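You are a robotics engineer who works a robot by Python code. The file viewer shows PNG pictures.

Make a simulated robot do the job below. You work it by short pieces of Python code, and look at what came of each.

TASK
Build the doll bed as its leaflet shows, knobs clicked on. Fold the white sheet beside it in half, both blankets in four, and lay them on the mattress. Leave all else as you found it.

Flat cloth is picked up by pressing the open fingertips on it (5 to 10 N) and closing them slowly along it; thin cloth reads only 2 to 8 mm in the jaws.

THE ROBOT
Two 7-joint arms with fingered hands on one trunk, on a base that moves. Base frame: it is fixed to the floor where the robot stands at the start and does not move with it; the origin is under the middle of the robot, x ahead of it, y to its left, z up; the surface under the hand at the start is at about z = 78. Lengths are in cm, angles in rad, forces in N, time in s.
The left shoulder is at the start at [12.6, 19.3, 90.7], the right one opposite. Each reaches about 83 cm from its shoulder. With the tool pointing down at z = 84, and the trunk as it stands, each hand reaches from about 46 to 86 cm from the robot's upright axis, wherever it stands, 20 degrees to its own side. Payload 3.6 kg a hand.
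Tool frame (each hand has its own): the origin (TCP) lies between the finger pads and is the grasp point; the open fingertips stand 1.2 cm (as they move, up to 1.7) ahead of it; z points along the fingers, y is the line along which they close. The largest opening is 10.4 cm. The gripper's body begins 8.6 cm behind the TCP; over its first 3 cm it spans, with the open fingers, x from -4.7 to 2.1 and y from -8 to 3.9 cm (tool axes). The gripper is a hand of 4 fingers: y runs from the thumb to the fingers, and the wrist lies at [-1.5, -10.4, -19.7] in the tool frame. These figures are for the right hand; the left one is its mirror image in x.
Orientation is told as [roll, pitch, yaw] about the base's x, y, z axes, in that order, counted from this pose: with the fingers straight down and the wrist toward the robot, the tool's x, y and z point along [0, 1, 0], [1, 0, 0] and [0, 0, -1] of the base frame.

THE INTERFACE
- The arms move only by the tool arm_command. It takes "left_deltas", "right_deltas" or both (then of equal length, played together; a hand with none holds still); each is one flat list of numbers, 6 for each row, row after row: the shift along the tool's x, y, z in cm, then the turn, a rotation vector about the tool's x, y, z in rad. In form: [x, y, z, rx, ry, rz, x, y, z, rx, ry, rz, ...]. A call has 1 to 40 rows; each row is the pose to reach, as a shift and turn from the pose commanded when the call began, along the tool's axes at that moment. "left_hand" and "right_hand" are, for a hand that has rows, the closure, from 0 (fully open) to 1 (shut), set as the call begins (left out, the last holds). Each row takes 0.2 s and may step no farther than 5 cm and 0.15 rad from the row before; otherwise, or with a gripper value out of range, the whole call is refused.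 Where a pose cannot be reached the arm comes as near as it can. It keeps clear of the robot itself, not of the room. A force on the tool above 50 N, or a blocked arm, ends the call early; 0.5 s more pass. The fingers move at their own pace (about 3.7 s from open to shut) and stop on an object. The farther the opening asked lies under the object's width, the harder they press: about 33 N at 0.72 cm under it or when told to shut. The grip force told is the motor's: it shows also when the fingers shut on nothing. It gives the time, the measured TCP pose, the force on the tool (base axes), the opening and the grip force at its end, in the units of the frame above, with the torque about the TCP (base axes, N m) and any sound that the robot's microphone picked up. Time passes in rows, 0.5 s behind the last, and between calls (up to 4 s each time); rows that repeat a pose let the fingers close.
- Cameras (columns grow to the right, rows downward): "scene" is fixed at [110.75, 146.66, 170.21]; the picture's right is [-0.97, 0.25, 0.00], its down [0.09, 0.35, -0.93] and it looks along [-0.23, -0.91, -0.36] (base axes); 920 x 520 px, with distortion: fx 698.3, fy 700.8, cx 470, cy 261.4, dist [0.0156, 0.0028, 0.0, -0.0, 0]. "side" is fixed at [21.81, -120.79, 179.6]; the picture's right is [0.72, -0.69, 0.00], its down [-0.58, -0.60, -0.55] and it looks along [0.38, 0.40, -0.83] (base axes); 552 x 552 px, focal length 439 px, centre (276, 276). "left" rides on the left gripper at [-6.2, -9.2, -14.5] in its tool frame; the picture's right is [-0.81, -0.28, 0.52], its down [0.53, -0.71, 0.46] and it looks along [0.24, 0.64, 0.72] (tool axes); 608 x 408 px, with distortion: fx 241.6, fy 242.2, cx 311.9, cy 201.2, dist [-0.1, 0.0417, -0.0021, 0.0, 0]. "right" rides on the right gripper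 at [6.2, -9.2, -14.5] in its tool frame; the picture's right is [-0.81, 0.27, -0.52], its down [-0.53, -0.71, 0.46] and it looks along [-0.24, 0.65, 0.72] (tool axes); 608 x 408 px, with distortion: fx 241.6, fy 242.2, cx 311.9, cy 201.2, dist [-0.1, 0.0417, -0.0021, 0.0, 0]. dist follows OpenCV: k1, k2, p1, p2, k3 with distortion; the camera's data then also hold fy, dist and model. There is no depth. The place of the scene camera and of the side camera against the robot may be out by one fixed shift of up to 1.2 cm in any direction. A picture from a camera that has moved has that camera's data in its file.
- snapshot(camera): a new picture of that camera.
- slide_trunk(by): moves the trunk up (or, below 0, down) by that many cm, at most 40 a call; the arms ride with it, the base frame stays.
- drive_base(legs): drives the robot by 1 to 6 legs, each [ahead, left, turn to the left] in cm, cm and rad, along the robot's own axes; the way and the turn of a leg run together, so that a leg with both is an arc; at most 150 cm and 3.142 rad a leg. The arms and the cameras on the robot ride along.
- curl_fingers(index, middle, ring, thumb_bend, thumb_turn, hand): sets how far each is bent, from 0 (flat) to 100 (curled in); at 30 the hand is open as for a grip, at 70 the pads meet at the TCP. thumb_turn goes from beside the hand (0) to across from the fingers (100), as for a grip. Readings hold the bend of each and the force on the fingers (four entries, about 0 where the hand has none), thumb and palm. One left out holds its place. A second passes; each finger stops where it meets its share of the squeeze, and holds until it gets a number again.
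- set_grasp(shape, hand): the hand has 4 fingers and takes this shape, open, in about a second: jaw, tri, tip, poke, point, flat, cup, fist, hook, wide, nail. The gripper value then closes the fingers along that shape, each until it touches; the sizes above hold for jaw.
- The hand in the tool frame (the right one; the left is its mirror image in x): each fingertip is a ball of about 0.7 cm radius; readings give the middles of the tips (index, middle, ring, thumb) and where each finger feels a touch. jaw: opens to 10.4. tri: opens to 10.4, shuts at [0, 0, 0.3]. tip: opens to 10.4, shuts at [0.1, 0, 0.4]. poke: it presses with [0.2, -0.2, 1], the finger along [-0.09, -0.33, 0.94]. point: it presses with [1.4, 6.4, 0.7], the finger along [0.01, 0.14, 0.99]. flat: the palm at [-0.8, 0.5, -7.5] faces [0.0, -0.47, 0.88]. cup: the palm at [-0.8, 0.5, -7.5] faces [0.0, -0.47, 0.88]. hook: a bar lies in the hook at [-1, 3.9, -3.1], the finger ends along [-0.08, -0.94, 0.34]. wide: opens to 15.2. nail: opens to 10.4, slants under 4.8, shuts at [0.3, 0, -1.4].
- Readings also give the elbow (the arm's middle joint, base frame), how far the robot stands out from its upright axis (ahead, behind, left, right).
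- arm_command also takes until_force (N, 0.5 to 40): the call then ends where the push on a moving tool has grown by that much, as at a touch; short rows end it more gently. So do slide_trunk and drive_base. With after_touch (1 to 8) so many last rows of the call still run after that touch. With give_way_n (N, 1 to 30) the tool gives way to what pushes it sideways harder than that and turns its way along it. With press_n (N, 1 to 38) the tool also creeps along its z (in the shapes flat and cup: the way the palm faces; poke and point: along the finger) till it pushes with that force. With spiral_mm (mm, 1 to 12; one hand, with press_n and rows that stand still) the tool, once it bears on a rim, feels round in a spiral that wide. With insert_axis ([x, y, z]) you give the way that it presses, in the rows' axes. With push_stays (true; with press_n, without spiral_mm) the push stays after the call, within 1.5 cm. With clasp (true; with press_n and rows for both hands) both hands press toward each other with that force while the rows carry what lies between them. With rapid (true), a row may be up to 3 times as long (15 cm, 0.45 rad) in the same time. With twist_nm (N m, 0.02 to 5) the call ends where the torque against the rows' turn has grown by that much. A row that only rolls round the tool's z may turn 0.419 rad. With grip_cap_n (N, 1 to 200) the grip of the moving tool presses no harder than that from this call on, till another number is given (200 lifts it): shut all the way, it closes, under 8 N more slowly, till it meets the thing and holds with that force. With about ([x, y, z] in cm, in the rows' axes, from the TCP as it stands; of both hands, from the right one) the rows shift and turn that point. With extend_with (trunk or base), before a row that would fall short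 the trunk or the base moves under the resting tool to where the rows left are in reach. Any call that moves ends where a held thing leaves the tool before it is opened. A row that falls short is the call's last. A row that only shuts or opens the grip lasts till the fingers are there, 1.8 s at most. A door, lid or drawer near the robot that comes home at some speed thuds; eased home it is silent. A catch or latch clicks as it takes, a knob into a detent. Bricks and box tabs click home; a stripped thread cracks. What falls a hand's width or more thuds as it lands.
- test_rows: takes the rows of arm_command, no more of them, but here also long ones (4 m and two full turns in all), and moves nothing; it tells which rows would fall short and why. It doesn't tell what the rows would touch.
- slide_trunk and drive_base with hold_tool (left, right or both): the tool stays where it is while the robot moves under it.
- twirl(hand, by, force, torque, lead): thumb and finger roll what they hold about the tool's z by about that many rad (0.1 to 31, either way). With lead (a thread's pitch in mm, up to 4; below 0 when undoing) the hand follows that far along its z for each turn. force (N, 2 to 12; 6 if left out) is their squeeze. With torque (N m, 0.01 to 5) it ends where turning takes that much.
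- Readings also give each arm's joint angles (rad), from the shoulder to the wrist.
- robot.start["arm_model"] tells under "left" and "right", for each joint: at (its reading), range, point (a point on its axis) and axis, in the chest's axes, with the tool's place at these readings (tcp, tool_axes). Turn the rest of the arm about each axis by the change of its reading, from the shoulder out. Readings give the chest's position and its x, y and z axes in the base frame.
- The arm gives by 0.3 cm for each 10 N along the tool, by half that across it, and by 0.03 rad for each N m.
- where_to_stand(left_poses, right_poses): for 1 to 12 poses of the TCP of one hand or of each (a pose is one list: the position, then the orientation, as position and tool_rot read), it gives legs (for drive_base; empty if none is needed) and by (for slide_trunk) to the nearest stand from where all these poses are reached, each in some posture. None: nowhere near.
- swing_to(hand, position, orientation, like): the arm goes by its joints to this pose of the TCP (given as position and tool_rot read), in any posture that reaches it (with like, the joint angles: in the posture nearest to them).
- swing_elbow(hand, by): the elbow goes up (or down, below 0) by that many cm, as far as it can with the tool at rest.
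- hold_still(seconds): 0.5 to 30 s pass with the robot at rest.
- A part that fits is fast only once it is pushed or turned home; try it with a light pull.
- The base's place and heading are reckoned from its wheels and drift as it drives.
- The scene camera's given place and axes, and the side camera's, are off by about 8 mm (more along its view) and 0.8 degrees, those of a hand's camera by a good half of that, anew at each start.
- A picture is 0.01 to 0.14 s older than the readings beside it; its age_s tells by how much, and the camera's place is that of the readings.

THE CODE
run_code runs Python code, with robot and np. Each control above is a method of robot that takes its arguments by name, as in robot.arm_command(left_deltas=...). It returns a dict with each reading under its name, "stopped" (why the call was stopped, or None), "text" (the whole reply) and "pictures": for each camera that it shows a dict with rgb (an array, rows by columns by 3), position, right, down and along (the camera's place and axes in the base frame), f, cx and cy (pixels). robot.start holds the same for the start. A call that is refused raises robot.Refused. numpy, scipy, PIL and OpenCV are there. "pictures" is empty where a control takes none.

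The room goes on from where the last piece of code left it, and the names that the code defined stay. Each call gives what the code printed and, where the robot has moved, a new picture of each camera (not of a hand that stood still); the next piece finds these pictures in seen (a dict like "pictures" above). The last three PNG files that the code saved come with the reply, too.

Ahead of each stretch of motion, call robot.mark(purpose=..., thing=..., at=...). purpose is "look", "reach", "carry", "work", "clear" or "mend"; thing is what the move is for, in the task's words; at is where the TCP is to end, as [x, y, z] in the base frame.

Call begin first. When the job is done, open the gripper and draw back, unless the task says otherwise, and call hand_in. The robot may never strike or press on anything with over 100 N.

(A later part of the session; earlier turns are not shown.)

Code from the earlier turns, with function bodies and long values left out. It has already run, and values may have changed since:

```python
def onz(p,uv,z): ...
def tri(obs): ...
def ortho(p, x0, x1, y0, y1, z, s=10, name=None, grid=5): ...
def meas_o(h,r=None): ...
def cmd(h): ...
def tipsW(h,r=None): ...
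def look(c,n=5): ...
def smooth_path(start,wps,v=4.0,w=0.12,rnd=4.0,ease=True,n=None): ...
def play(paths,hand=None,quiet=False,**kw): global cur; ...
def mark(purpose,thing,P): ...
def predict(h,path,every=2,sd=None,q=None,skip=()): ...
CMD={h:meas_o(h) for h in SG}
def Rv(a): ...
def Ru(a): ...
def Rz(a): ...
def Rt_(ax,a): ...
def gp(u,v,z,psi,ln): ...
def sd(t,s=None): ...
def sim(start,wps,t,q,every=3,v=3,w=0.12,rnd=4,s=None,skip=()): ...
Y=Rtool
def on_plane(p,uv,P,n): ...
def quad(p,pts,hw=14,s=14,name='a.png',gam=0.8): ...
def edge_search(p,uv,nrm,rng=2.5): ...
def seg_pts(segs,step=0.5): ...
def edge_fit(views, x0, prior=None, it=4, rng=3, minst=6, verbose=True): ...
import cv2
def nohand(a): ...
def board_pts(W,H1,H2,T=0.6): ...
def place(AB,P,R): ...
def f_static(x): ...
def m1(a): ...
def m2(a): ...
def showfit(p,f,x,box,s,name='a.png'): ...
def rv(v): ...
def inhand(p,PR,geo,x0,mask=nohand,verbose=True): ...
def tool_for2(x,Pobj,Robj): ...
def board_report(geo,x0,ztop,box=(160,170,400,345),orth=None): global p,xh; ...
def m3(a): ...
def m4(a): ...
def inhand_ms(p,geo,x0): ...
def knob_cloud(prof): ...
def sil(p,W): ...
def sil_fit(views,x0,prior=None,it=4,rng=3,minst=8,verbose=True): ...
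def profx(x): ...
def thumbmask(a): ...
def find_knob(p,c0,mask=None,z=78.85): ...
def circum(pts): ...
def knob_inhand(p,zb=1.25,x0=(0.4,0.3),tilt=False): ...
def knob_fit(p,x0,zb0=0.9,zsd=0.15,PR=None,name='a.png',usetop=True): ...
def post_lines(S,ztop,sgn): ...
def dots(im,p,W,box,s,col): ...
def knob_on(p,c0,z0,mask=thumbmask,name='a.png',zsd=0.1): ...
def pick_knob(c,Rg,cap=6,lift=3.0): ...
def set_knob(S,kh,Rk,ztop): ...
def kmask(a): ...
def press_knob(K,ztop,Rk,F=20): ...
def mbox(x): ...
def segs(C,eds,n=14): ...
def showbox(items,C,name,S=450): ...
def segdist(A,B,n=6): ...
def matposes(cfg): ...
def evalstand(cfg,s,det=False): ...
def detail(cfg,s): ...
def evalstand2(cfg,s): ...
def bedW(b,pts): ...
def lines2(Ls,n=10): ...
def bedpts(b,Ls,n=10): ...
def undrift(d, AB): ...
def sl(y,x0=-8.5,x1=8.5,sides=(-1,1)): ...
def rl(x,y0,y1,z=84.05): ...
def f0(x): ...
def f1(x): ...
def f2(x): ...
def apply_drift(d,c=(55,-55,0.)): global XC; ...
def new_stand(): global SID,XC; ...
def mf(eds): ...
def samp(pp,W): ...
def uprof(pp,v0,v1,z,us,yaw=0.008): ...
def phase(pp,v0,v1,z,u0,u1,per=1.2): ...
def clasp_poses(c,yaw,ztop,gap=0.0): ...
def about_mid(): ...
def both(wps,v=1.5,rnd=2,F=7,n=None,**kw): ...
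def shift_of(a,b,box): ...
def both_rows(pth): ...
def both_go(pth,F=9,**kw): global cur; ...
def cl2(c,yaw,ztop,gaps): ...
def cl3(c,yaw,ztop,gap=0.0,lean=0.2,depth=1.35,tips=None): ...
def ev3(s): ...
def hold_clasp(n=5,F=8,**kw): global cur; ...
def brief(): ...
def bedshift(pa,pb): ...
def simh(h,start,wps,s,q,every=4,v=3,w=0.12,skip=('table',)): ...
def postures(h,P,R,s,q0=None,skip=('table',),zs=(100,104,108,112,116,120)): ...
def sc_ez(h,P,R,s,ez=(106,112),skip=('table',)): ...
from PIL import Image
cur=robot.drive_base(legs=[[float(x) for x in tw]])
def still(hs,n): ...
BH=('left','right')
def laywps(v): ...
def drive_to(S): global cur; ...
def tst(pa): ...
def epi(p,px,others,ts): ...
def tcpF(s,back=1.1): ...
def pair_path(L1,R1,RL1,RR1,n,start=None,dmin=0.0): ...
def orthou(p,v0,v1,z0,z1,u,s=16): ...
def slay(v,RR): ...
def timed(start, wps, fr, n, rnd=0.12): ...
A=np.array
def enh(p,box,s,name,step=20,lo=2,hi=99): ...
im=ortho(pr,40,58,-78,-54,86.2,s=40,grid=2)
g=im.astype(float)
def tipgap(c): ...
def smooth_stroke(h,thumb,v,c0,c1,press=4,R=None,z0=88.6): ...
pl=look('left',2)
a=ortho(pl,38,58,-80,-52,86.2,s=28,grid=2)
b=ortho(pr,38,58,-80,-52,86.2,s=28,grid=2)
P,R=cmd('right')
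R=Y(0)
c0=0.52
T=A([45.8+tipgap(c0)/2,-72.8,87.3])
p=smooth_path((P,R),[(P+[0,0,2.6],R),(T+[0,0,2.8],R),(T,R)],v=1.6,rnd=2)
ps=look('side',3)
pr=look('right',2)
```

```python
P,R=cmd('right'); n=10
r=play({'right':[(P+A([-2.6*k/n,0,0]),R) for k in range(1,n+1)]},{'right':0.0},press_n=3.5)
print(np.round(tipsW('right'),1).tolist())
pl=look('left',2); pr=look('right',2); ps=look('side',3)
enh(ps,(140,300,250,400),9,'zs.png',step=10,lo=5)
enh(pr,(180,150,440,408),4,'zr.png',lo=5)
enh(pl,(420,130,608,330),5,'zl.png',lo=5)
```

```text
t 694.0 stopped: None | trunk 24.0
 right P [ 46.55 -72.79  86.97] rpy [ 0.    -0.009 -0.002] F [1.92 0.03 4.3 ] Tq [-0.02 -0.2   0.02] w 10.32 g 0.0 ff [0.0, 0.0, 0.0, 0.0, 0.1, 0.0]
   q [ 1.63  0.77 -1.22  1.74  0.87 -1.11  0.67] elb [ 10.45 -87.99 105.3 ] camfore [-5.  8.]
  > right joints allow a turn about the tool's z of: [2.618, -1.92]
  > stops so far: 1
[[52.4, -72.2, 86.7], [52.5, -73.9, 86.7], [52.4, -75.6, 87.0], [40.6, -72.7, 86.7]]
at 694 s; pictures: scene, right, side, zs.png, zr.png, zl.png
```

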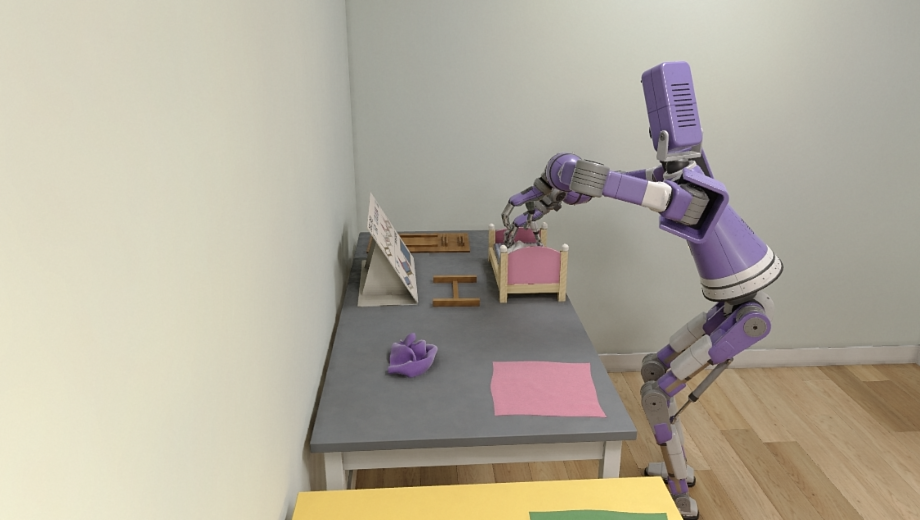

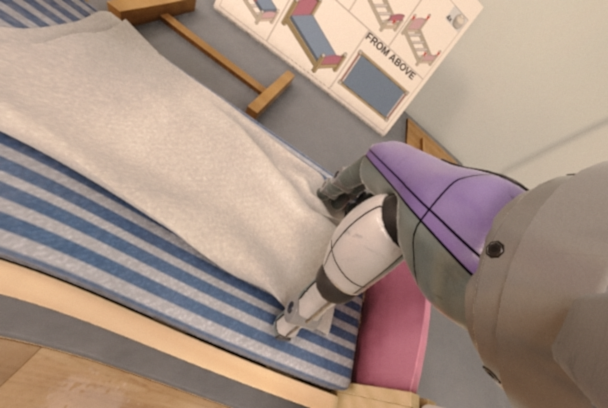

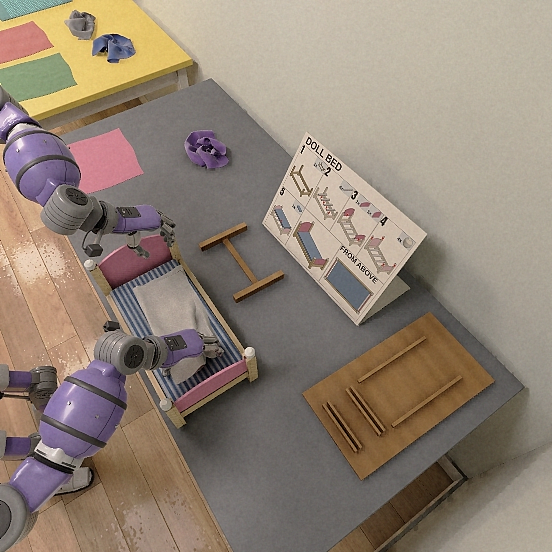

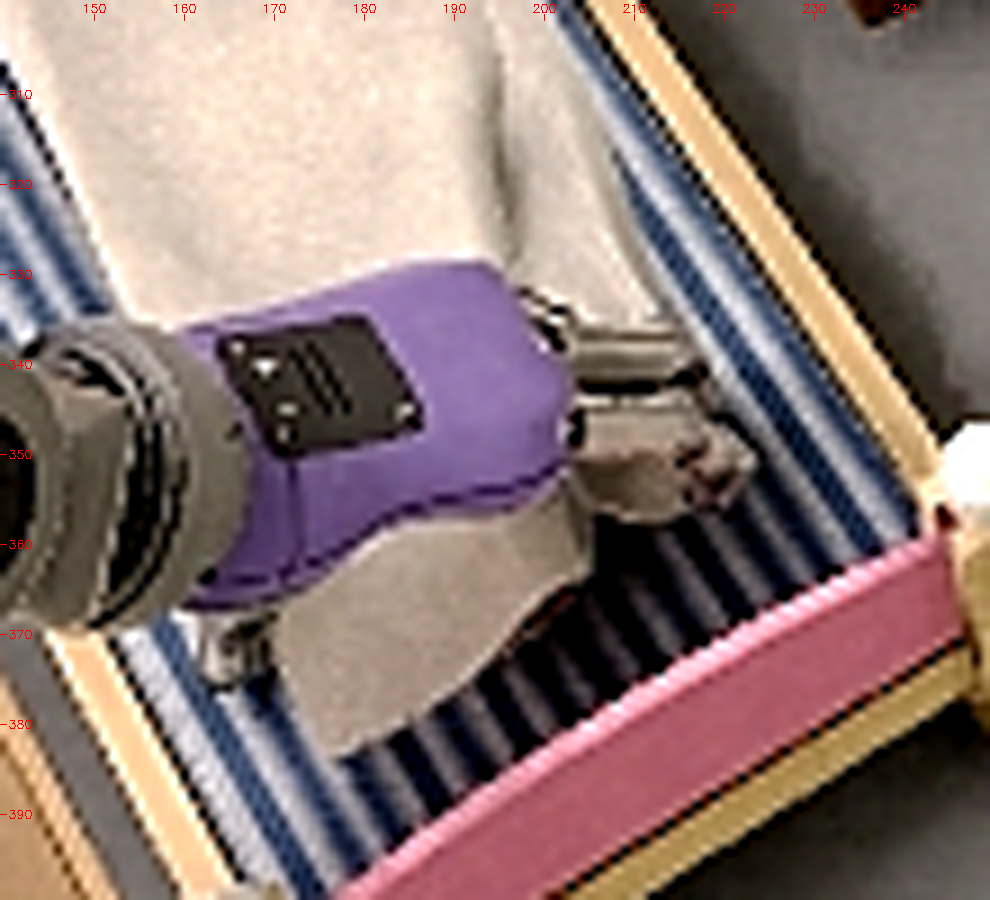

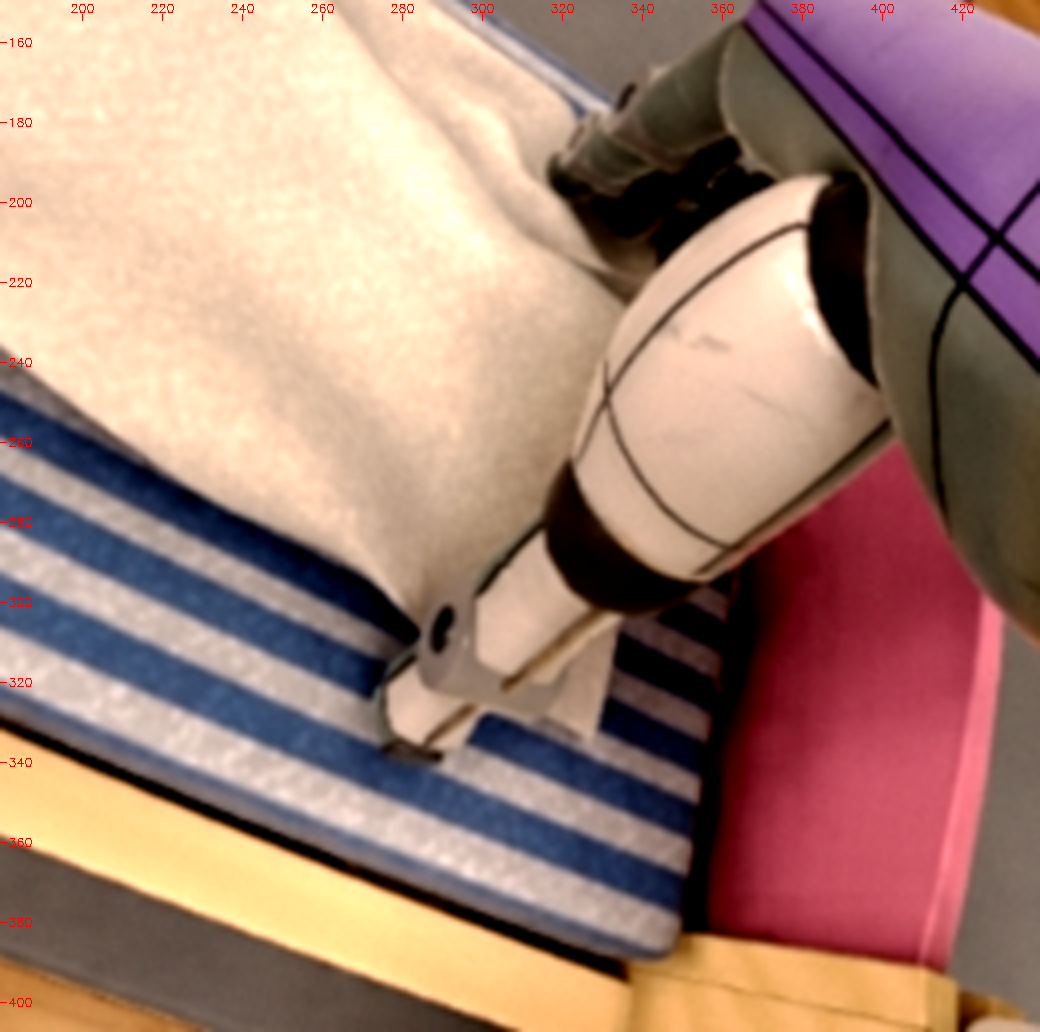

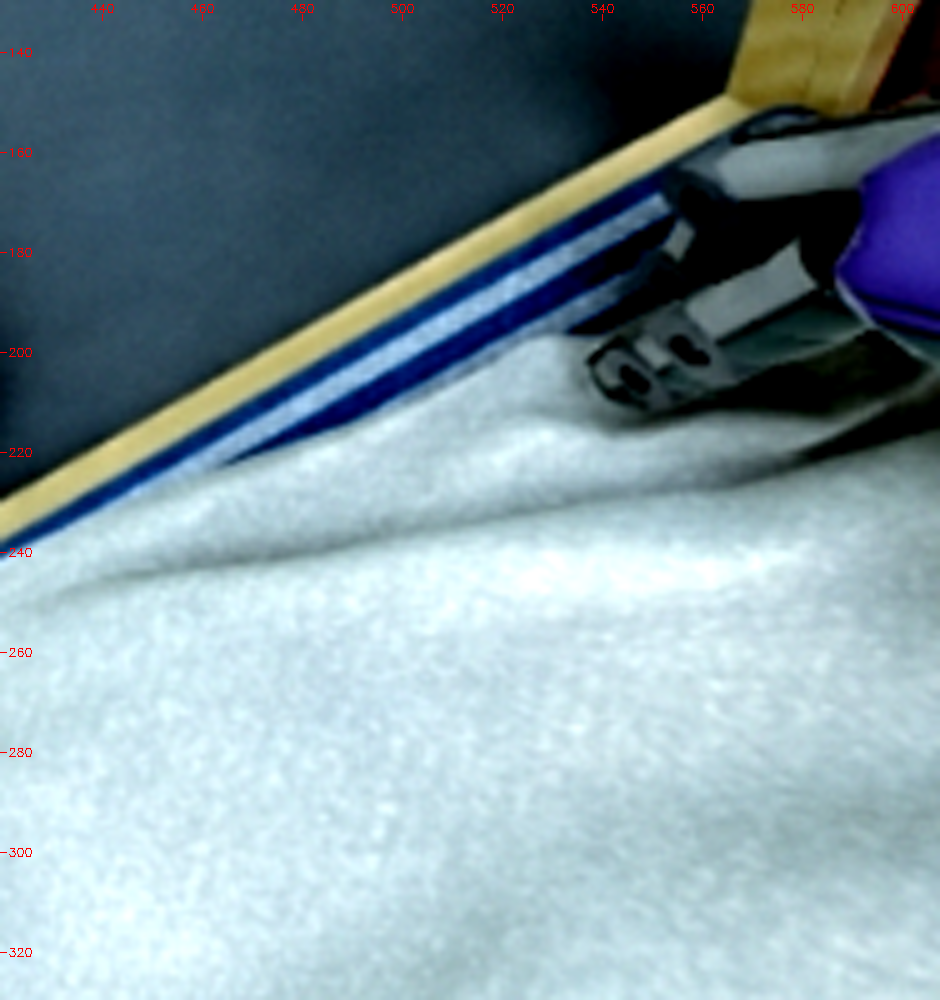

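```python
CMD['right']=meas_o('right'); P,R=cmd('right')
p=smooth_path((P,R),[(P+[0,0,4],Y(0)),(A([49,-71,99.]),Y(0,0.1))],v=2.2,rnd=3)
r=play({'right':p},{'right':0.55})
pl=look('left',4); pr=look('right',4); ps=look('side',6); pc=look('scene',6)
enh(ps,(150,300,245,395),10,'zs.png',step=10,lo=5)
a=ortho(pr,38,58,-80,-44,86.2,s=28,grid=2); b=ortho(pl,38,58,-80,-44,86.2,s=28,grid=2)
Image.fromarray(np.vstack([a,np.clip(b*1.2,0,255).astype(np.uint8)])).save('olr.png')
enh(pc,(485,225,550,265),15,'zc.png',step=10,lo=5)
```

```text
t 696.1 stopped: None | trunk 23.9
 right P [ 49.05 -71.01  98.85] rpy [ 0.    -0.094 -0.003] F [-0.08 -0.12  0.7 ] Tq [ 0.02  0.05 -0.01] w 4.65 g 0.0 ff [0.0, 0.0, 0.1, 0.0, 0.0, 0.0]
   q [ 1.83  0.72 -1.14  1.76  0.97 -1.27  0.68] elb [ 13.31 -87.51 109.7 ] camfore [-4.5  8.3]
  > right joints allow a turn about the tool's z of: [0.873, -1.92]
  > stops so far: 1
at 696 s; pictures: scene, right, side, zs.png, olr.png, zc.png
```

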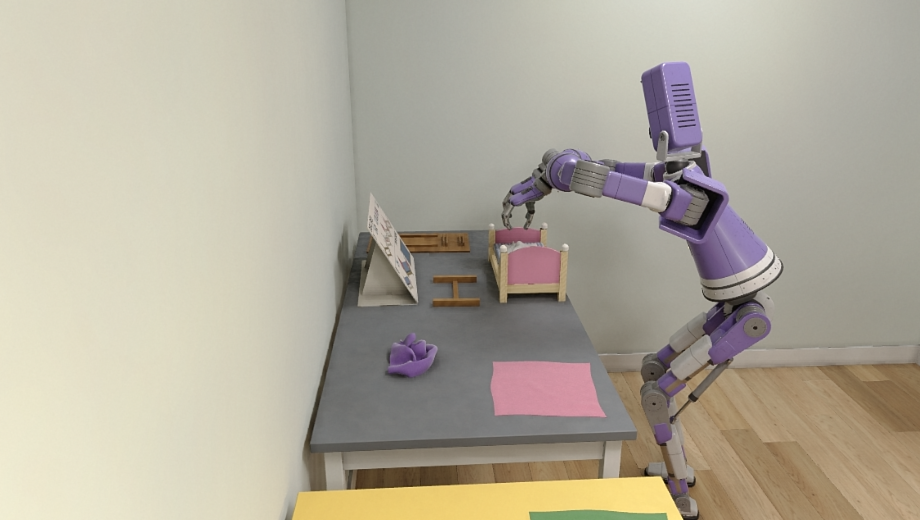

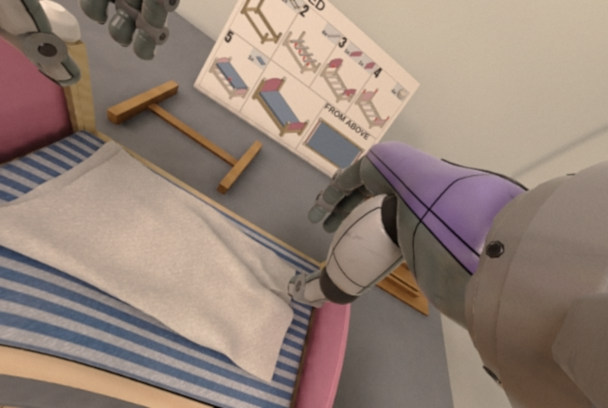

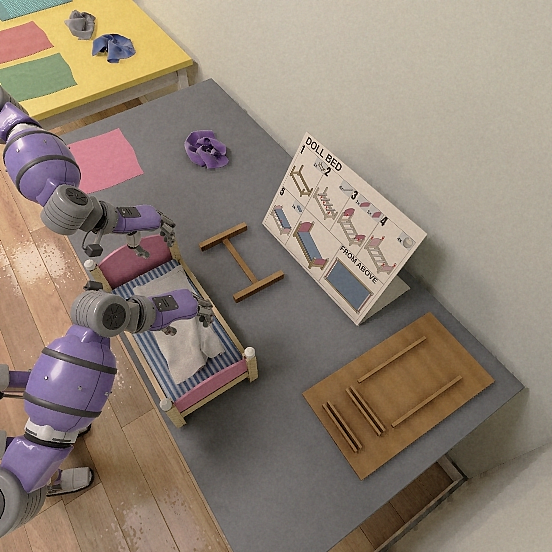

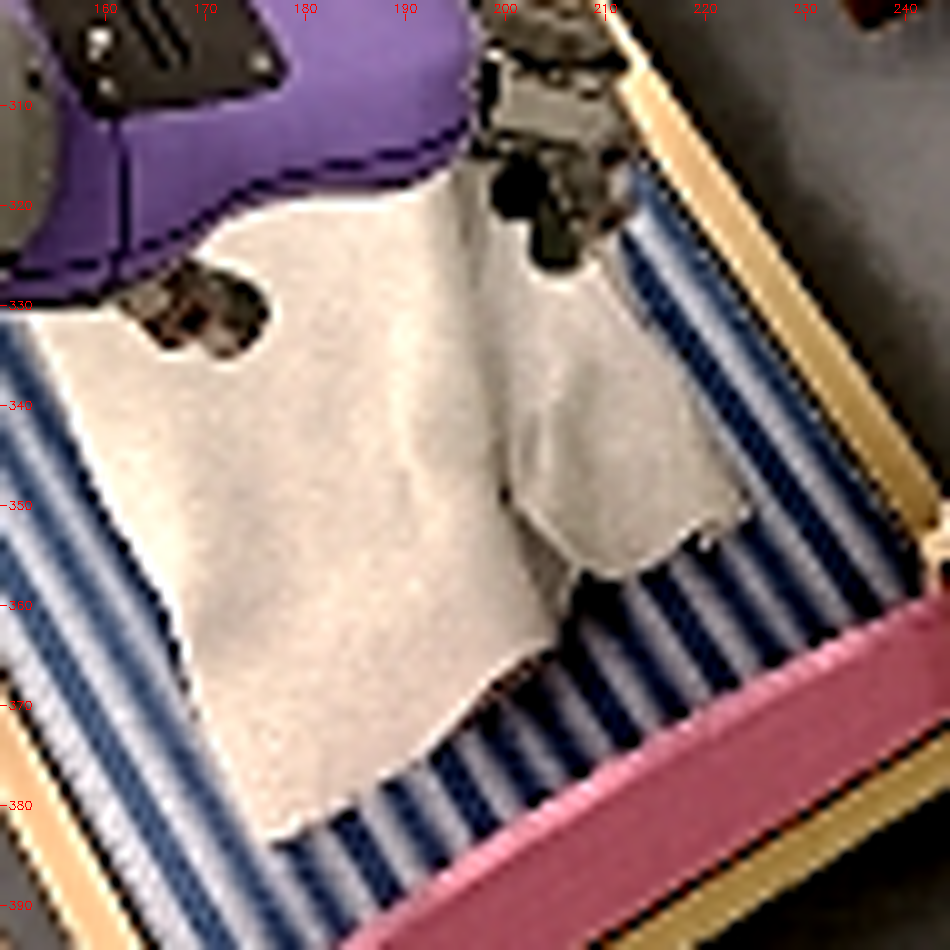

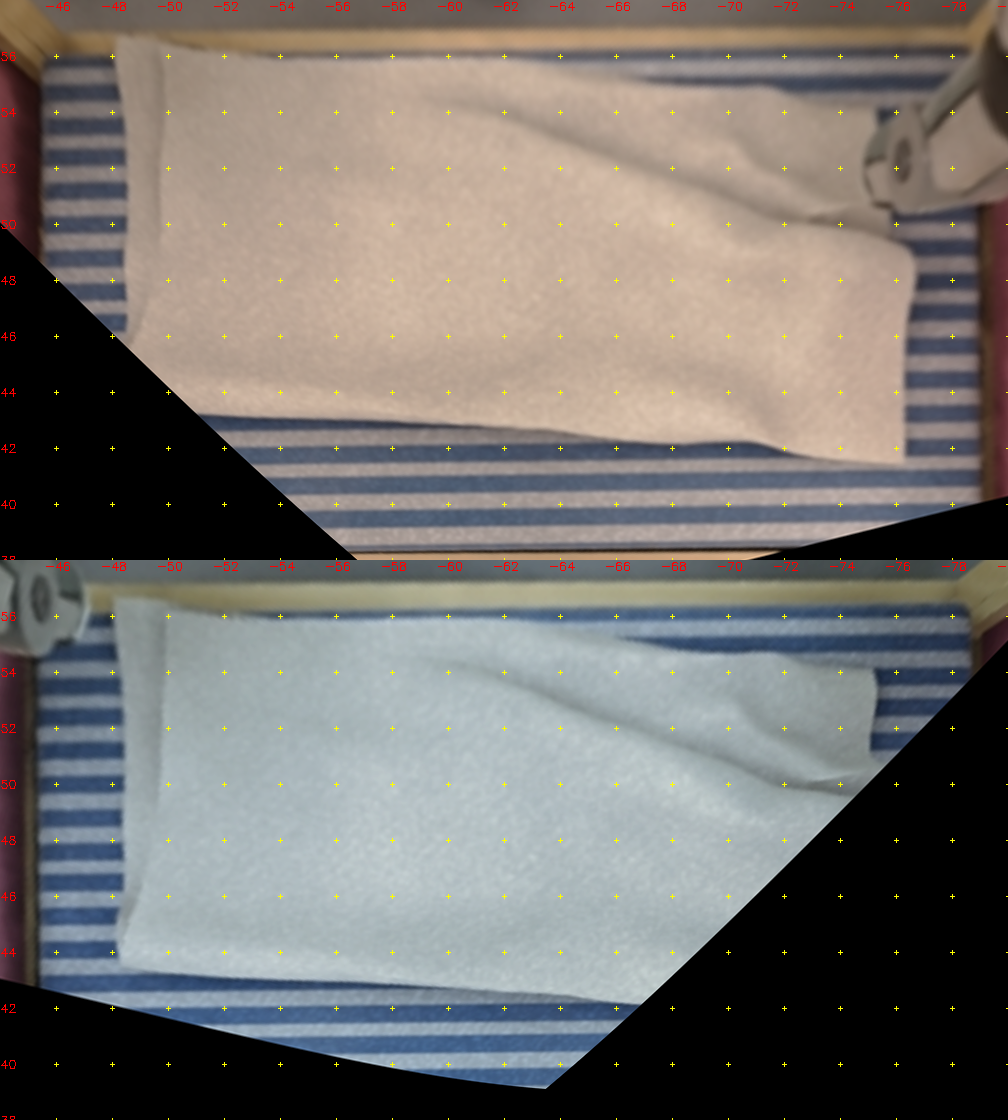

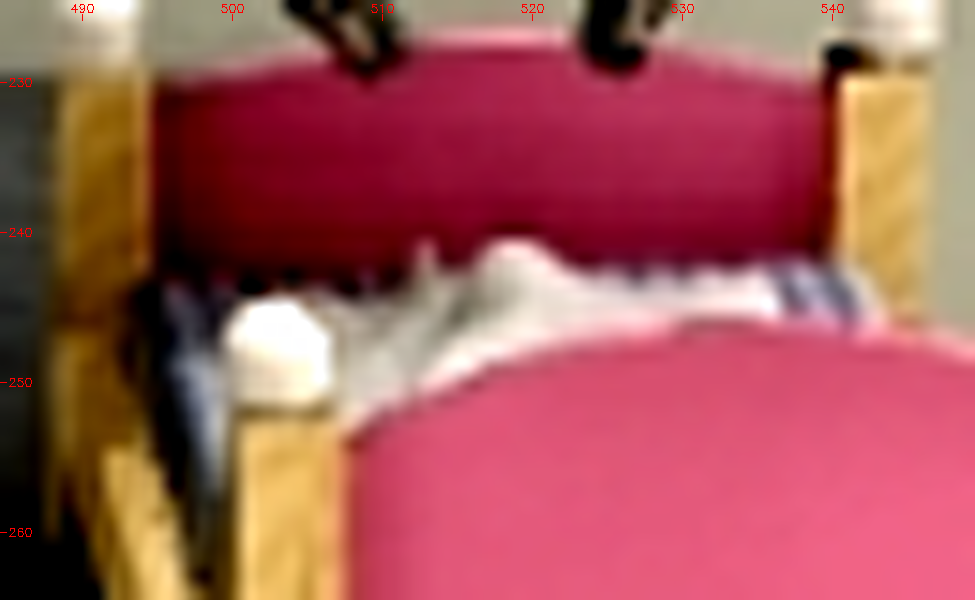

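```python
pl=look('left',12); pr=look('right',12); ps=look('side',16); pc=look('scene',16)
enh(pr,(230,240,320,330),11,'zr.png',step=10,lo=20)
enh(pl,(520,165,608,235),11,'zl.png',step=10,lo=20)
a=enh(ps,(185,330,230,375),14,None,step=10,lo=20); b=enh(pc,(500,232,530,256),21,None,step=5,lo=5)
Image.fromarray(np.vstack([a,b])).save('zs.png')
print(tri([(ps,(208,356.5)),(pc,(513,241))]))
```

```text
(array([ 49.92, -74.81,  87.69]), [array([-0.3,  0.1]), array([-0.2, -0. ])])
at 696 s; pictures: zr.png, zl.png, zs.png
```

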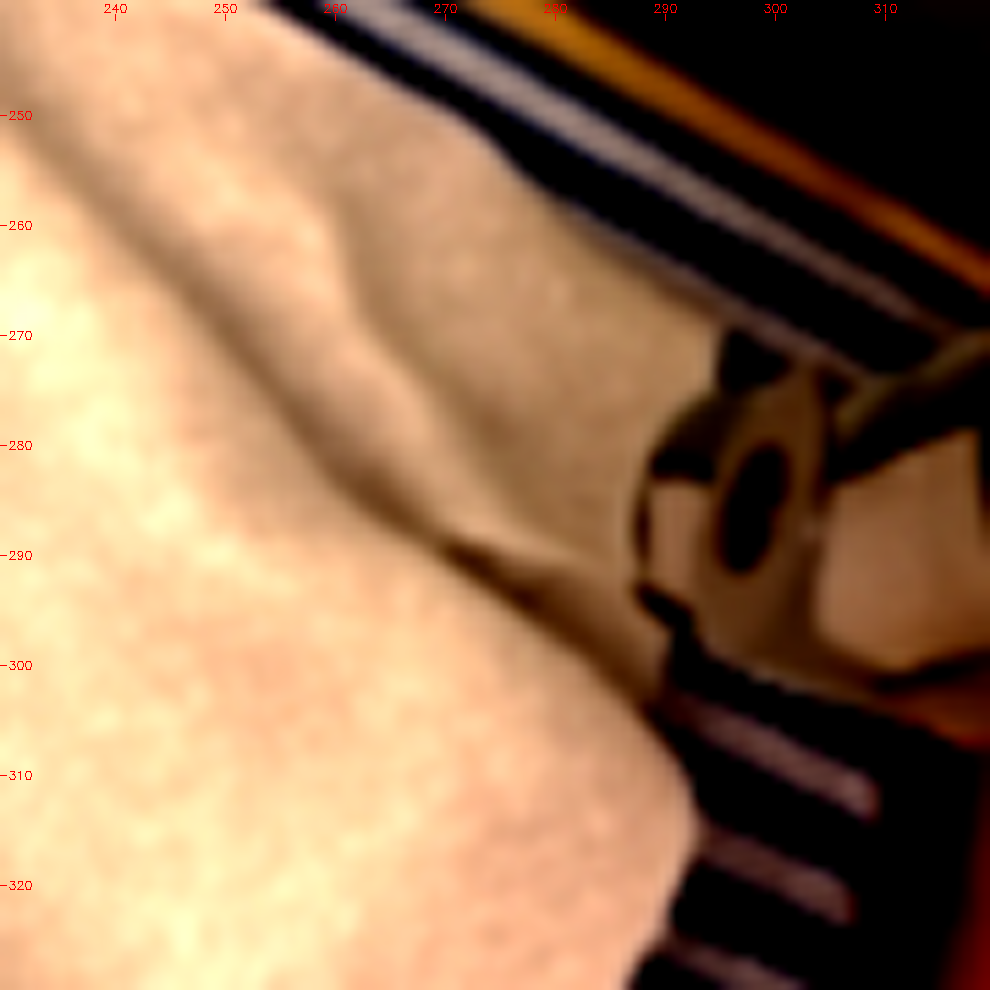

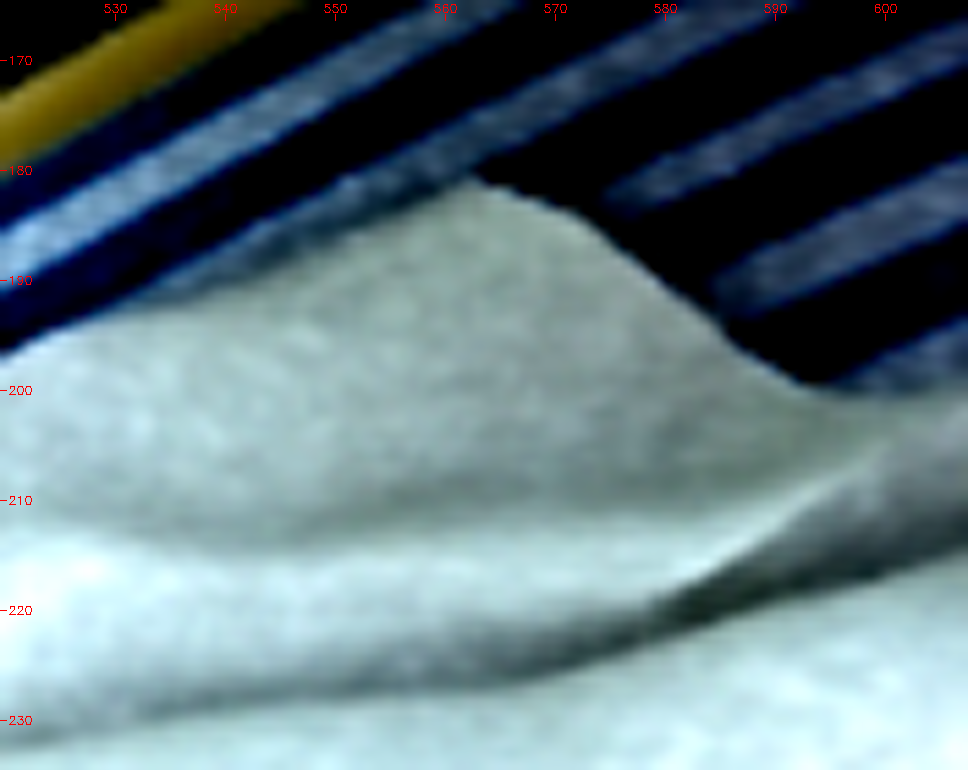

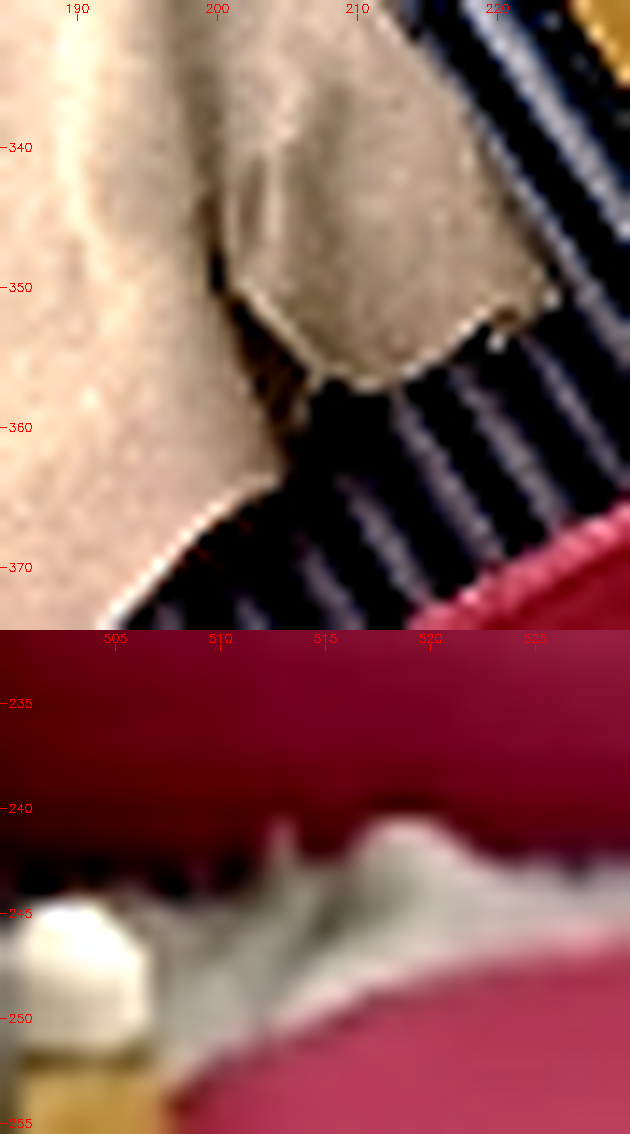

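```python
for h in BH: CMD[h]=meas_o(h)
G={'left':A([47.6,-52.8,87.35]),'right':A([45.4,-71.2,87.35])}
pa={h:smooth_path(cmd(h),[(G[h]+[0,0,3.0],Y(0)),(G[h],Y(0))],v=2.0,rnd=3,n=10) for h in BH}
for h in BH: predict(h,pa[h],every=20,skip=('table','bed'))
if tst(pa):
    mark('mend','white sheet',(40,-62,87.1))
    r=play(pa,{'left':0.86,'right':0.86},quiet=True)
    r=play(still(BH,4),press_n=3.5)
    for h in BH: print(h,np.round(tipsW(h),1).tolist())
```

```text
0 [ 51.85 -52.07 100.56] [ 2.37  0.48 -1.85  1.79  1.08 -1.43  1.68] elb [ 36.25 -22.19 123.51] room 13.2 self 8.8 dq 0.05 cam [-8.5  4.1]
9 [ 47.6  -52.8   87.35] [ 2.11  0.44 -1.9   1.83  0.89 -1.4   1.85] elb [ 37.54 -23.69 115.74] room 4.2 self 8.2 dq 0.01 cam [-8.8  3.6]
0 [ 48.89 -71.02  98.47] [ 1.79  0.72 -1.14  1.74  0.97 -1.26  0.66] elb [ 12.9  -87.1  109.59] room 15.2 self 11.8 dq 0.04 cam [-4.5  8.3]
9 [ 45.4  -71.2   87.35] [ 1.55  0.76 -1.15  1.78  0.84 -1.18  0.68] elb [ 10.09 -87.26 104.26] room 5.8 self 12.4 dq 0.01 cam [-4.9  8.1]
t 699.5 stopped: None | trunk 23.9
 left P [ 47.58 -52.78  87.07] rpy [ 0.    -0.004 -0.003] F [-0.6  0.5  3.8] Tq [ 0.   -0.02  0.01] w 1.41 g 0.0 ff [0.1, 0.1, 0.1, 0.0, 0.0, 0.1]
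   q [ 2.2   0.43 -1.98  1.87  0.91 -1.36  1.91] elb [ 38.09 -24.34 117.3 ] camfore [-8.9  3.2]
 right P [ 45.28 -71.22  87.1 ] rpy [0.    0.005 0.004] F [ 0.21 -0.06  1.3 ] Tq [ 0.01  0.1  -0.01] w 1.38 g 0.0 ff [0.0, 0.1, 0.1, 0.0, 0.0, 0.0]
   q [ 1.63  0.78 -1.22  1.8   0.85 -1.16  0.72] elb [ 10.45 -87.99 105.2 ] camfore [-5.2  7.9]
  > left_mean force: [-0.32, 0.21, 1.51]
  > right_mean force: [0.13, -0.09, 1.05]
  > left joints allow a turn about the tool's z of: [1.047, -1.745]
  > right joints allow a turn about the tool's z of: [2.793, -2.094]
  > stops so far: 1
left [[48.9, -53.4, 86.7], [49.0, -51.7, 86.7], [49.1, -50.0, 86.9], [46.2, -52.8, 86.8]]
right [[46.7, -70.6, 86.7], [46.8, -72.3, 86.6], [46.7, -74.0, 87.0], [43.8, -71.2, 86.8]]
at 700 s; pictures: scene, right, left, side
```

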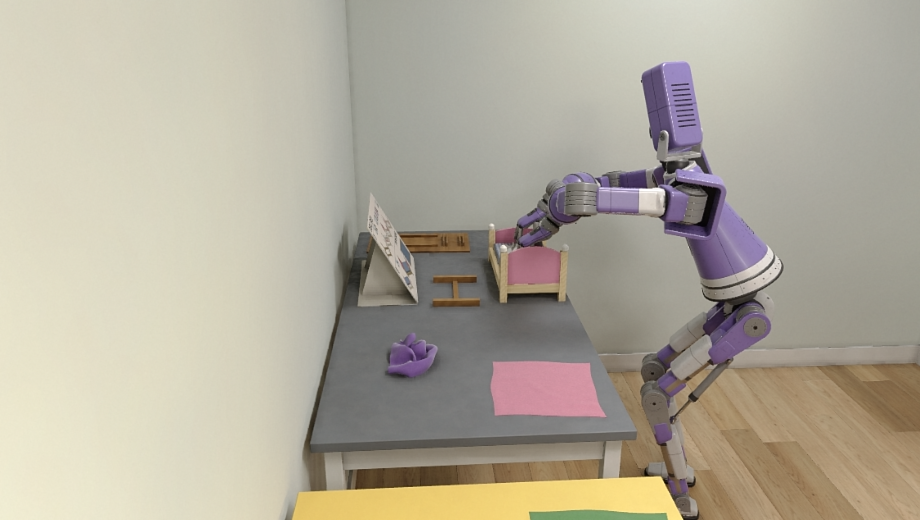

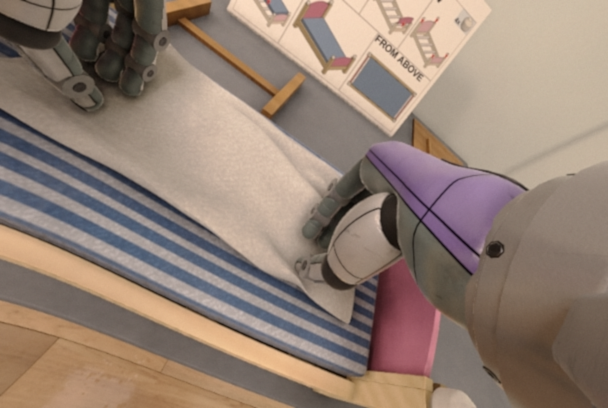

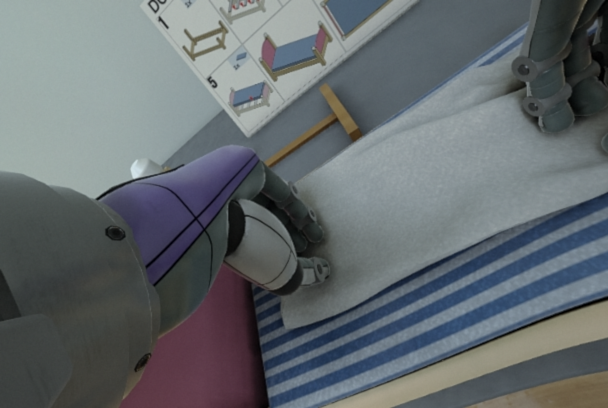

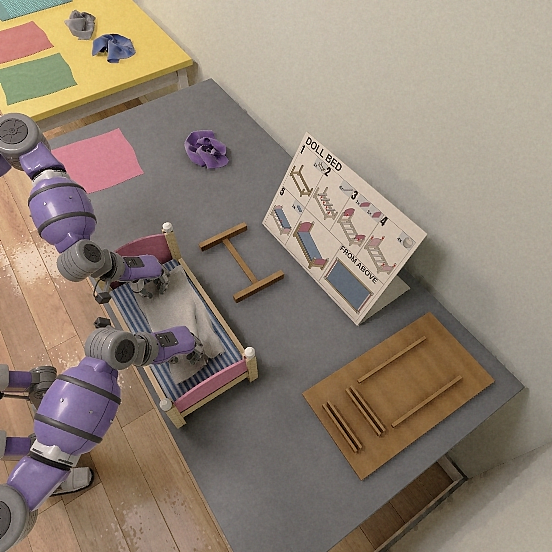

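```python
ps_a=look('side',4)
def drag(d,n,press=3):
    pa={}
    for h in d:
        P,R=cmd(h); pa[h]=[(P,R)]+[(P+A(d[h],float)*k/n,R) for k in range(1,n+1)]
    return play(pa,press_n=press)
r=drag({'left':[-1.3,0,0],'right':[-1.1,0,0]},3)
ps=look('side',4)
def pshift(a,b,box):
    x0,y0,x1,y1=box; g=lambda p:p['rgb'][y0:y1,x0:x1].astype(np.float32).mean(2)
    w=cv2.createHanningWindow((x1-x0,y1-y0),cv2.CV_32F); return np.round(cv2.phaseCorrelate(g(a),g(b),w)[0],2)
print('bed shift px',pshift(ps_a,ps,(150,392,198,432)),pshift(ps_a,ps,(232,340,268,388)))
Image.fromarray(np.vstack([ortho(ps_a,32,62,-85,-38,86.1,s=18,grid=2.5),ortho(ps,32,62,-85,-38,86.1,s=18,grid=2.5)])).save('os.png')
```

```text
t 700.8 stopped: None | trunk 23.9
 left P [ 46.36 -52.85  87.05] rpy [-0.002 -0.005 -0.003] F [ 1.67 -0.83  3.4 ] Tq [-0.01 -0.1  -0.02] w 1.56 g 0.0 ff [0.0, 0.1, 0.0, 0.0, 0.1, 0.1]
   q [ 2.2   0.43 -1.98  1.91  0.9  -1.39  1.94] elb [ 38.11 -24.44 117.2 ] camfore [-8.8  3.6]
 right P [ 44.22 -71.22  87.05] rpy [-0.002  0.003  0.004] F [ 1.2 -0.5  3. ] Tq [ 0.01  0.08 -0.02] w 1.50 g 0.0 ff [0.0, 0.0, 0.0, 0.0, 0.0, 0.0]
   q [ 1.61  0.8  -1.22  1.85  0.84 -1.16  0.74] elb [  9.63 -88.53 105.2 ] camfore [-5.3  7.8]
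  > left joints allow a turn about the tool's z of: [1.047, -1.571]
  > right joints allow a turn about the tool's z of: [2.793, -2.443]
  > stops so far: 1
bed shift px [-0.08 -0.07] [0.02 0.02]
at 701 s; pictures: scene, right, left, side, os.png
```

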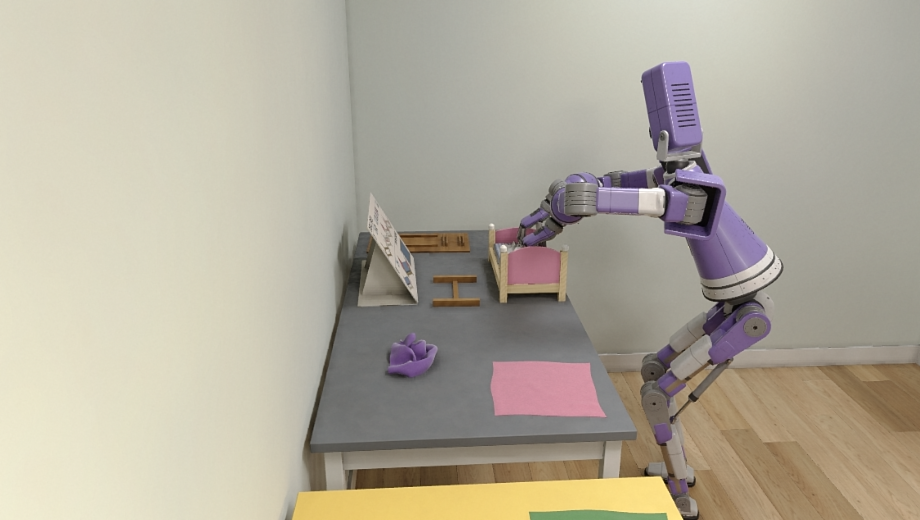

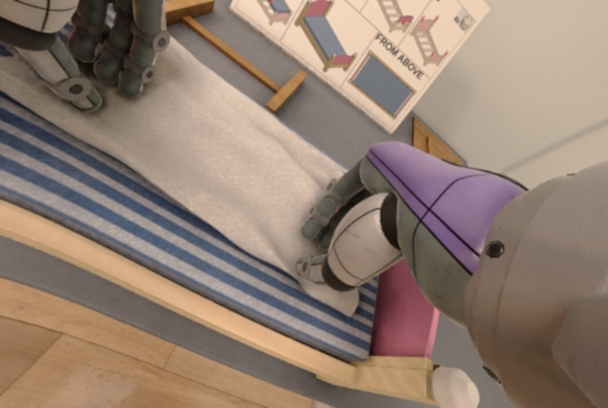

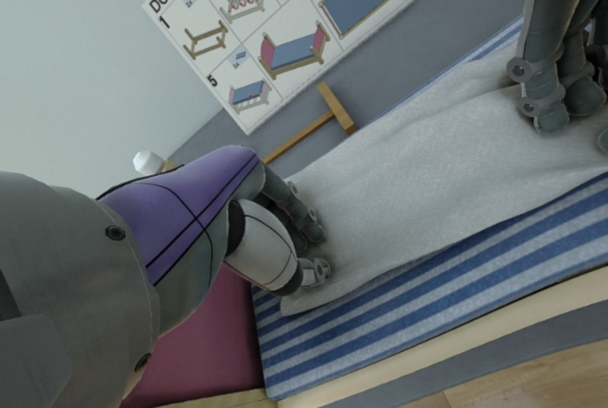

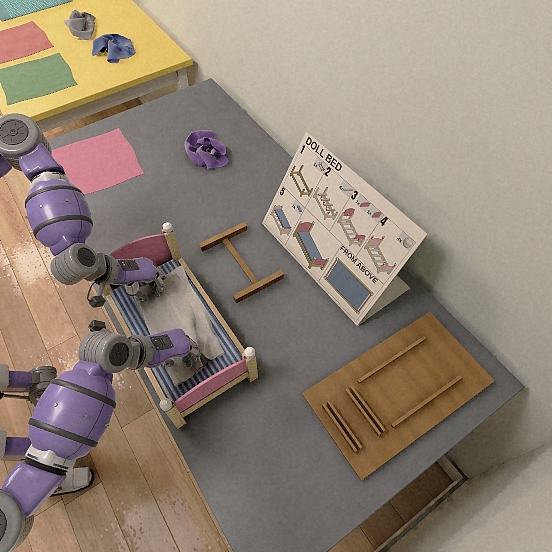

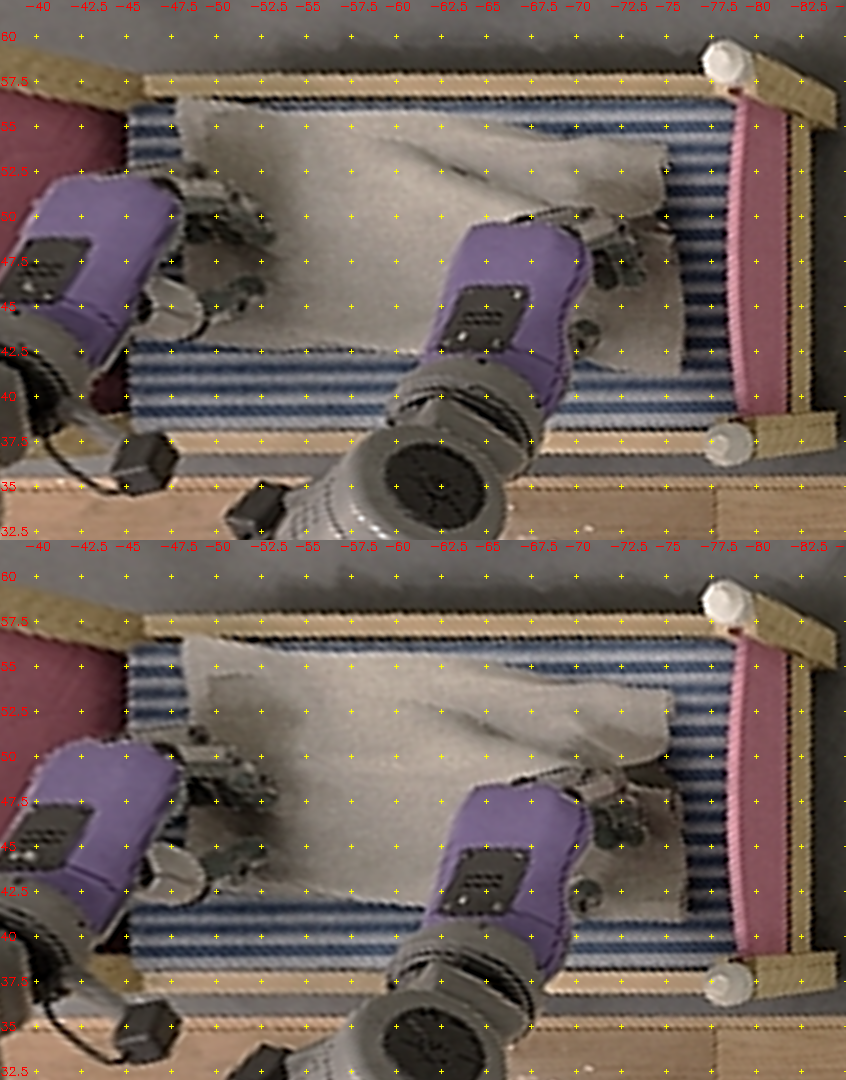

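```python
r=drag({'left':[-4.2,0,0],'right':[-4.6,0,0]},10,press=2.6)
ps=look('side',5); pl=look('left',2); pr=look('right',2)
print('bed shift px',pshift(ps_a,ps,(150,392,198,432)),pshift(ps_a,ps,(232,340,268,388)))
ortho(ps,32,62,-85,-38,86.1,s=22,name='os.png',grid=2.5)
enh(ps,(150,300,245,395),10,'zs.png',step=10,lo=5)
```

```text
t 703.8 stopped: None | trunk 23.9
 left P [ 42.06 -52.82  87.1 ] rpy [-0.003 -0.005 -0.003] F [ 0.43 -0.74  2.5 ] Tq [-0.06 -0.09 -0.02] w 1.47 g 0.1 ff [0.0, 0.0, 0.0, 0.0, 0.0, 0.0]
   q [ 2.19  0.42 -1.96  2.04  0.89 -1.49  2.06] elb [ 38.09 -24.94 116.8 ] camfore [-8.2  4.7]
 right P [ 39.62 -71.25  87.04] rpy [0.    0.003 0.004] F [0.44 0.38 3.  ] Tq [ 0.01  0.02 -0.02] w 1.50 g 0.1 ff [0.0, 0.0, 0.0, 0.0, 0.0, 0.0]
   q [ 1.56  0.92 -1.2   2.04  0.81 -1.19  0.81] elb [  6.14 -90.13 105.3 ] camfore [-5.7  7.5]
  > left joints allow a turn about the tool's z of: [1.222, -1.396]
  > right joints allow a turn about the tool's z of: [2.269, -3.491]
  > stops so far: 1
bed shift px [-0.19 -0.3 ] [-0.06  0.07]
at 704 s; pictures: scene, right, left, side, os.png, zs.png
```

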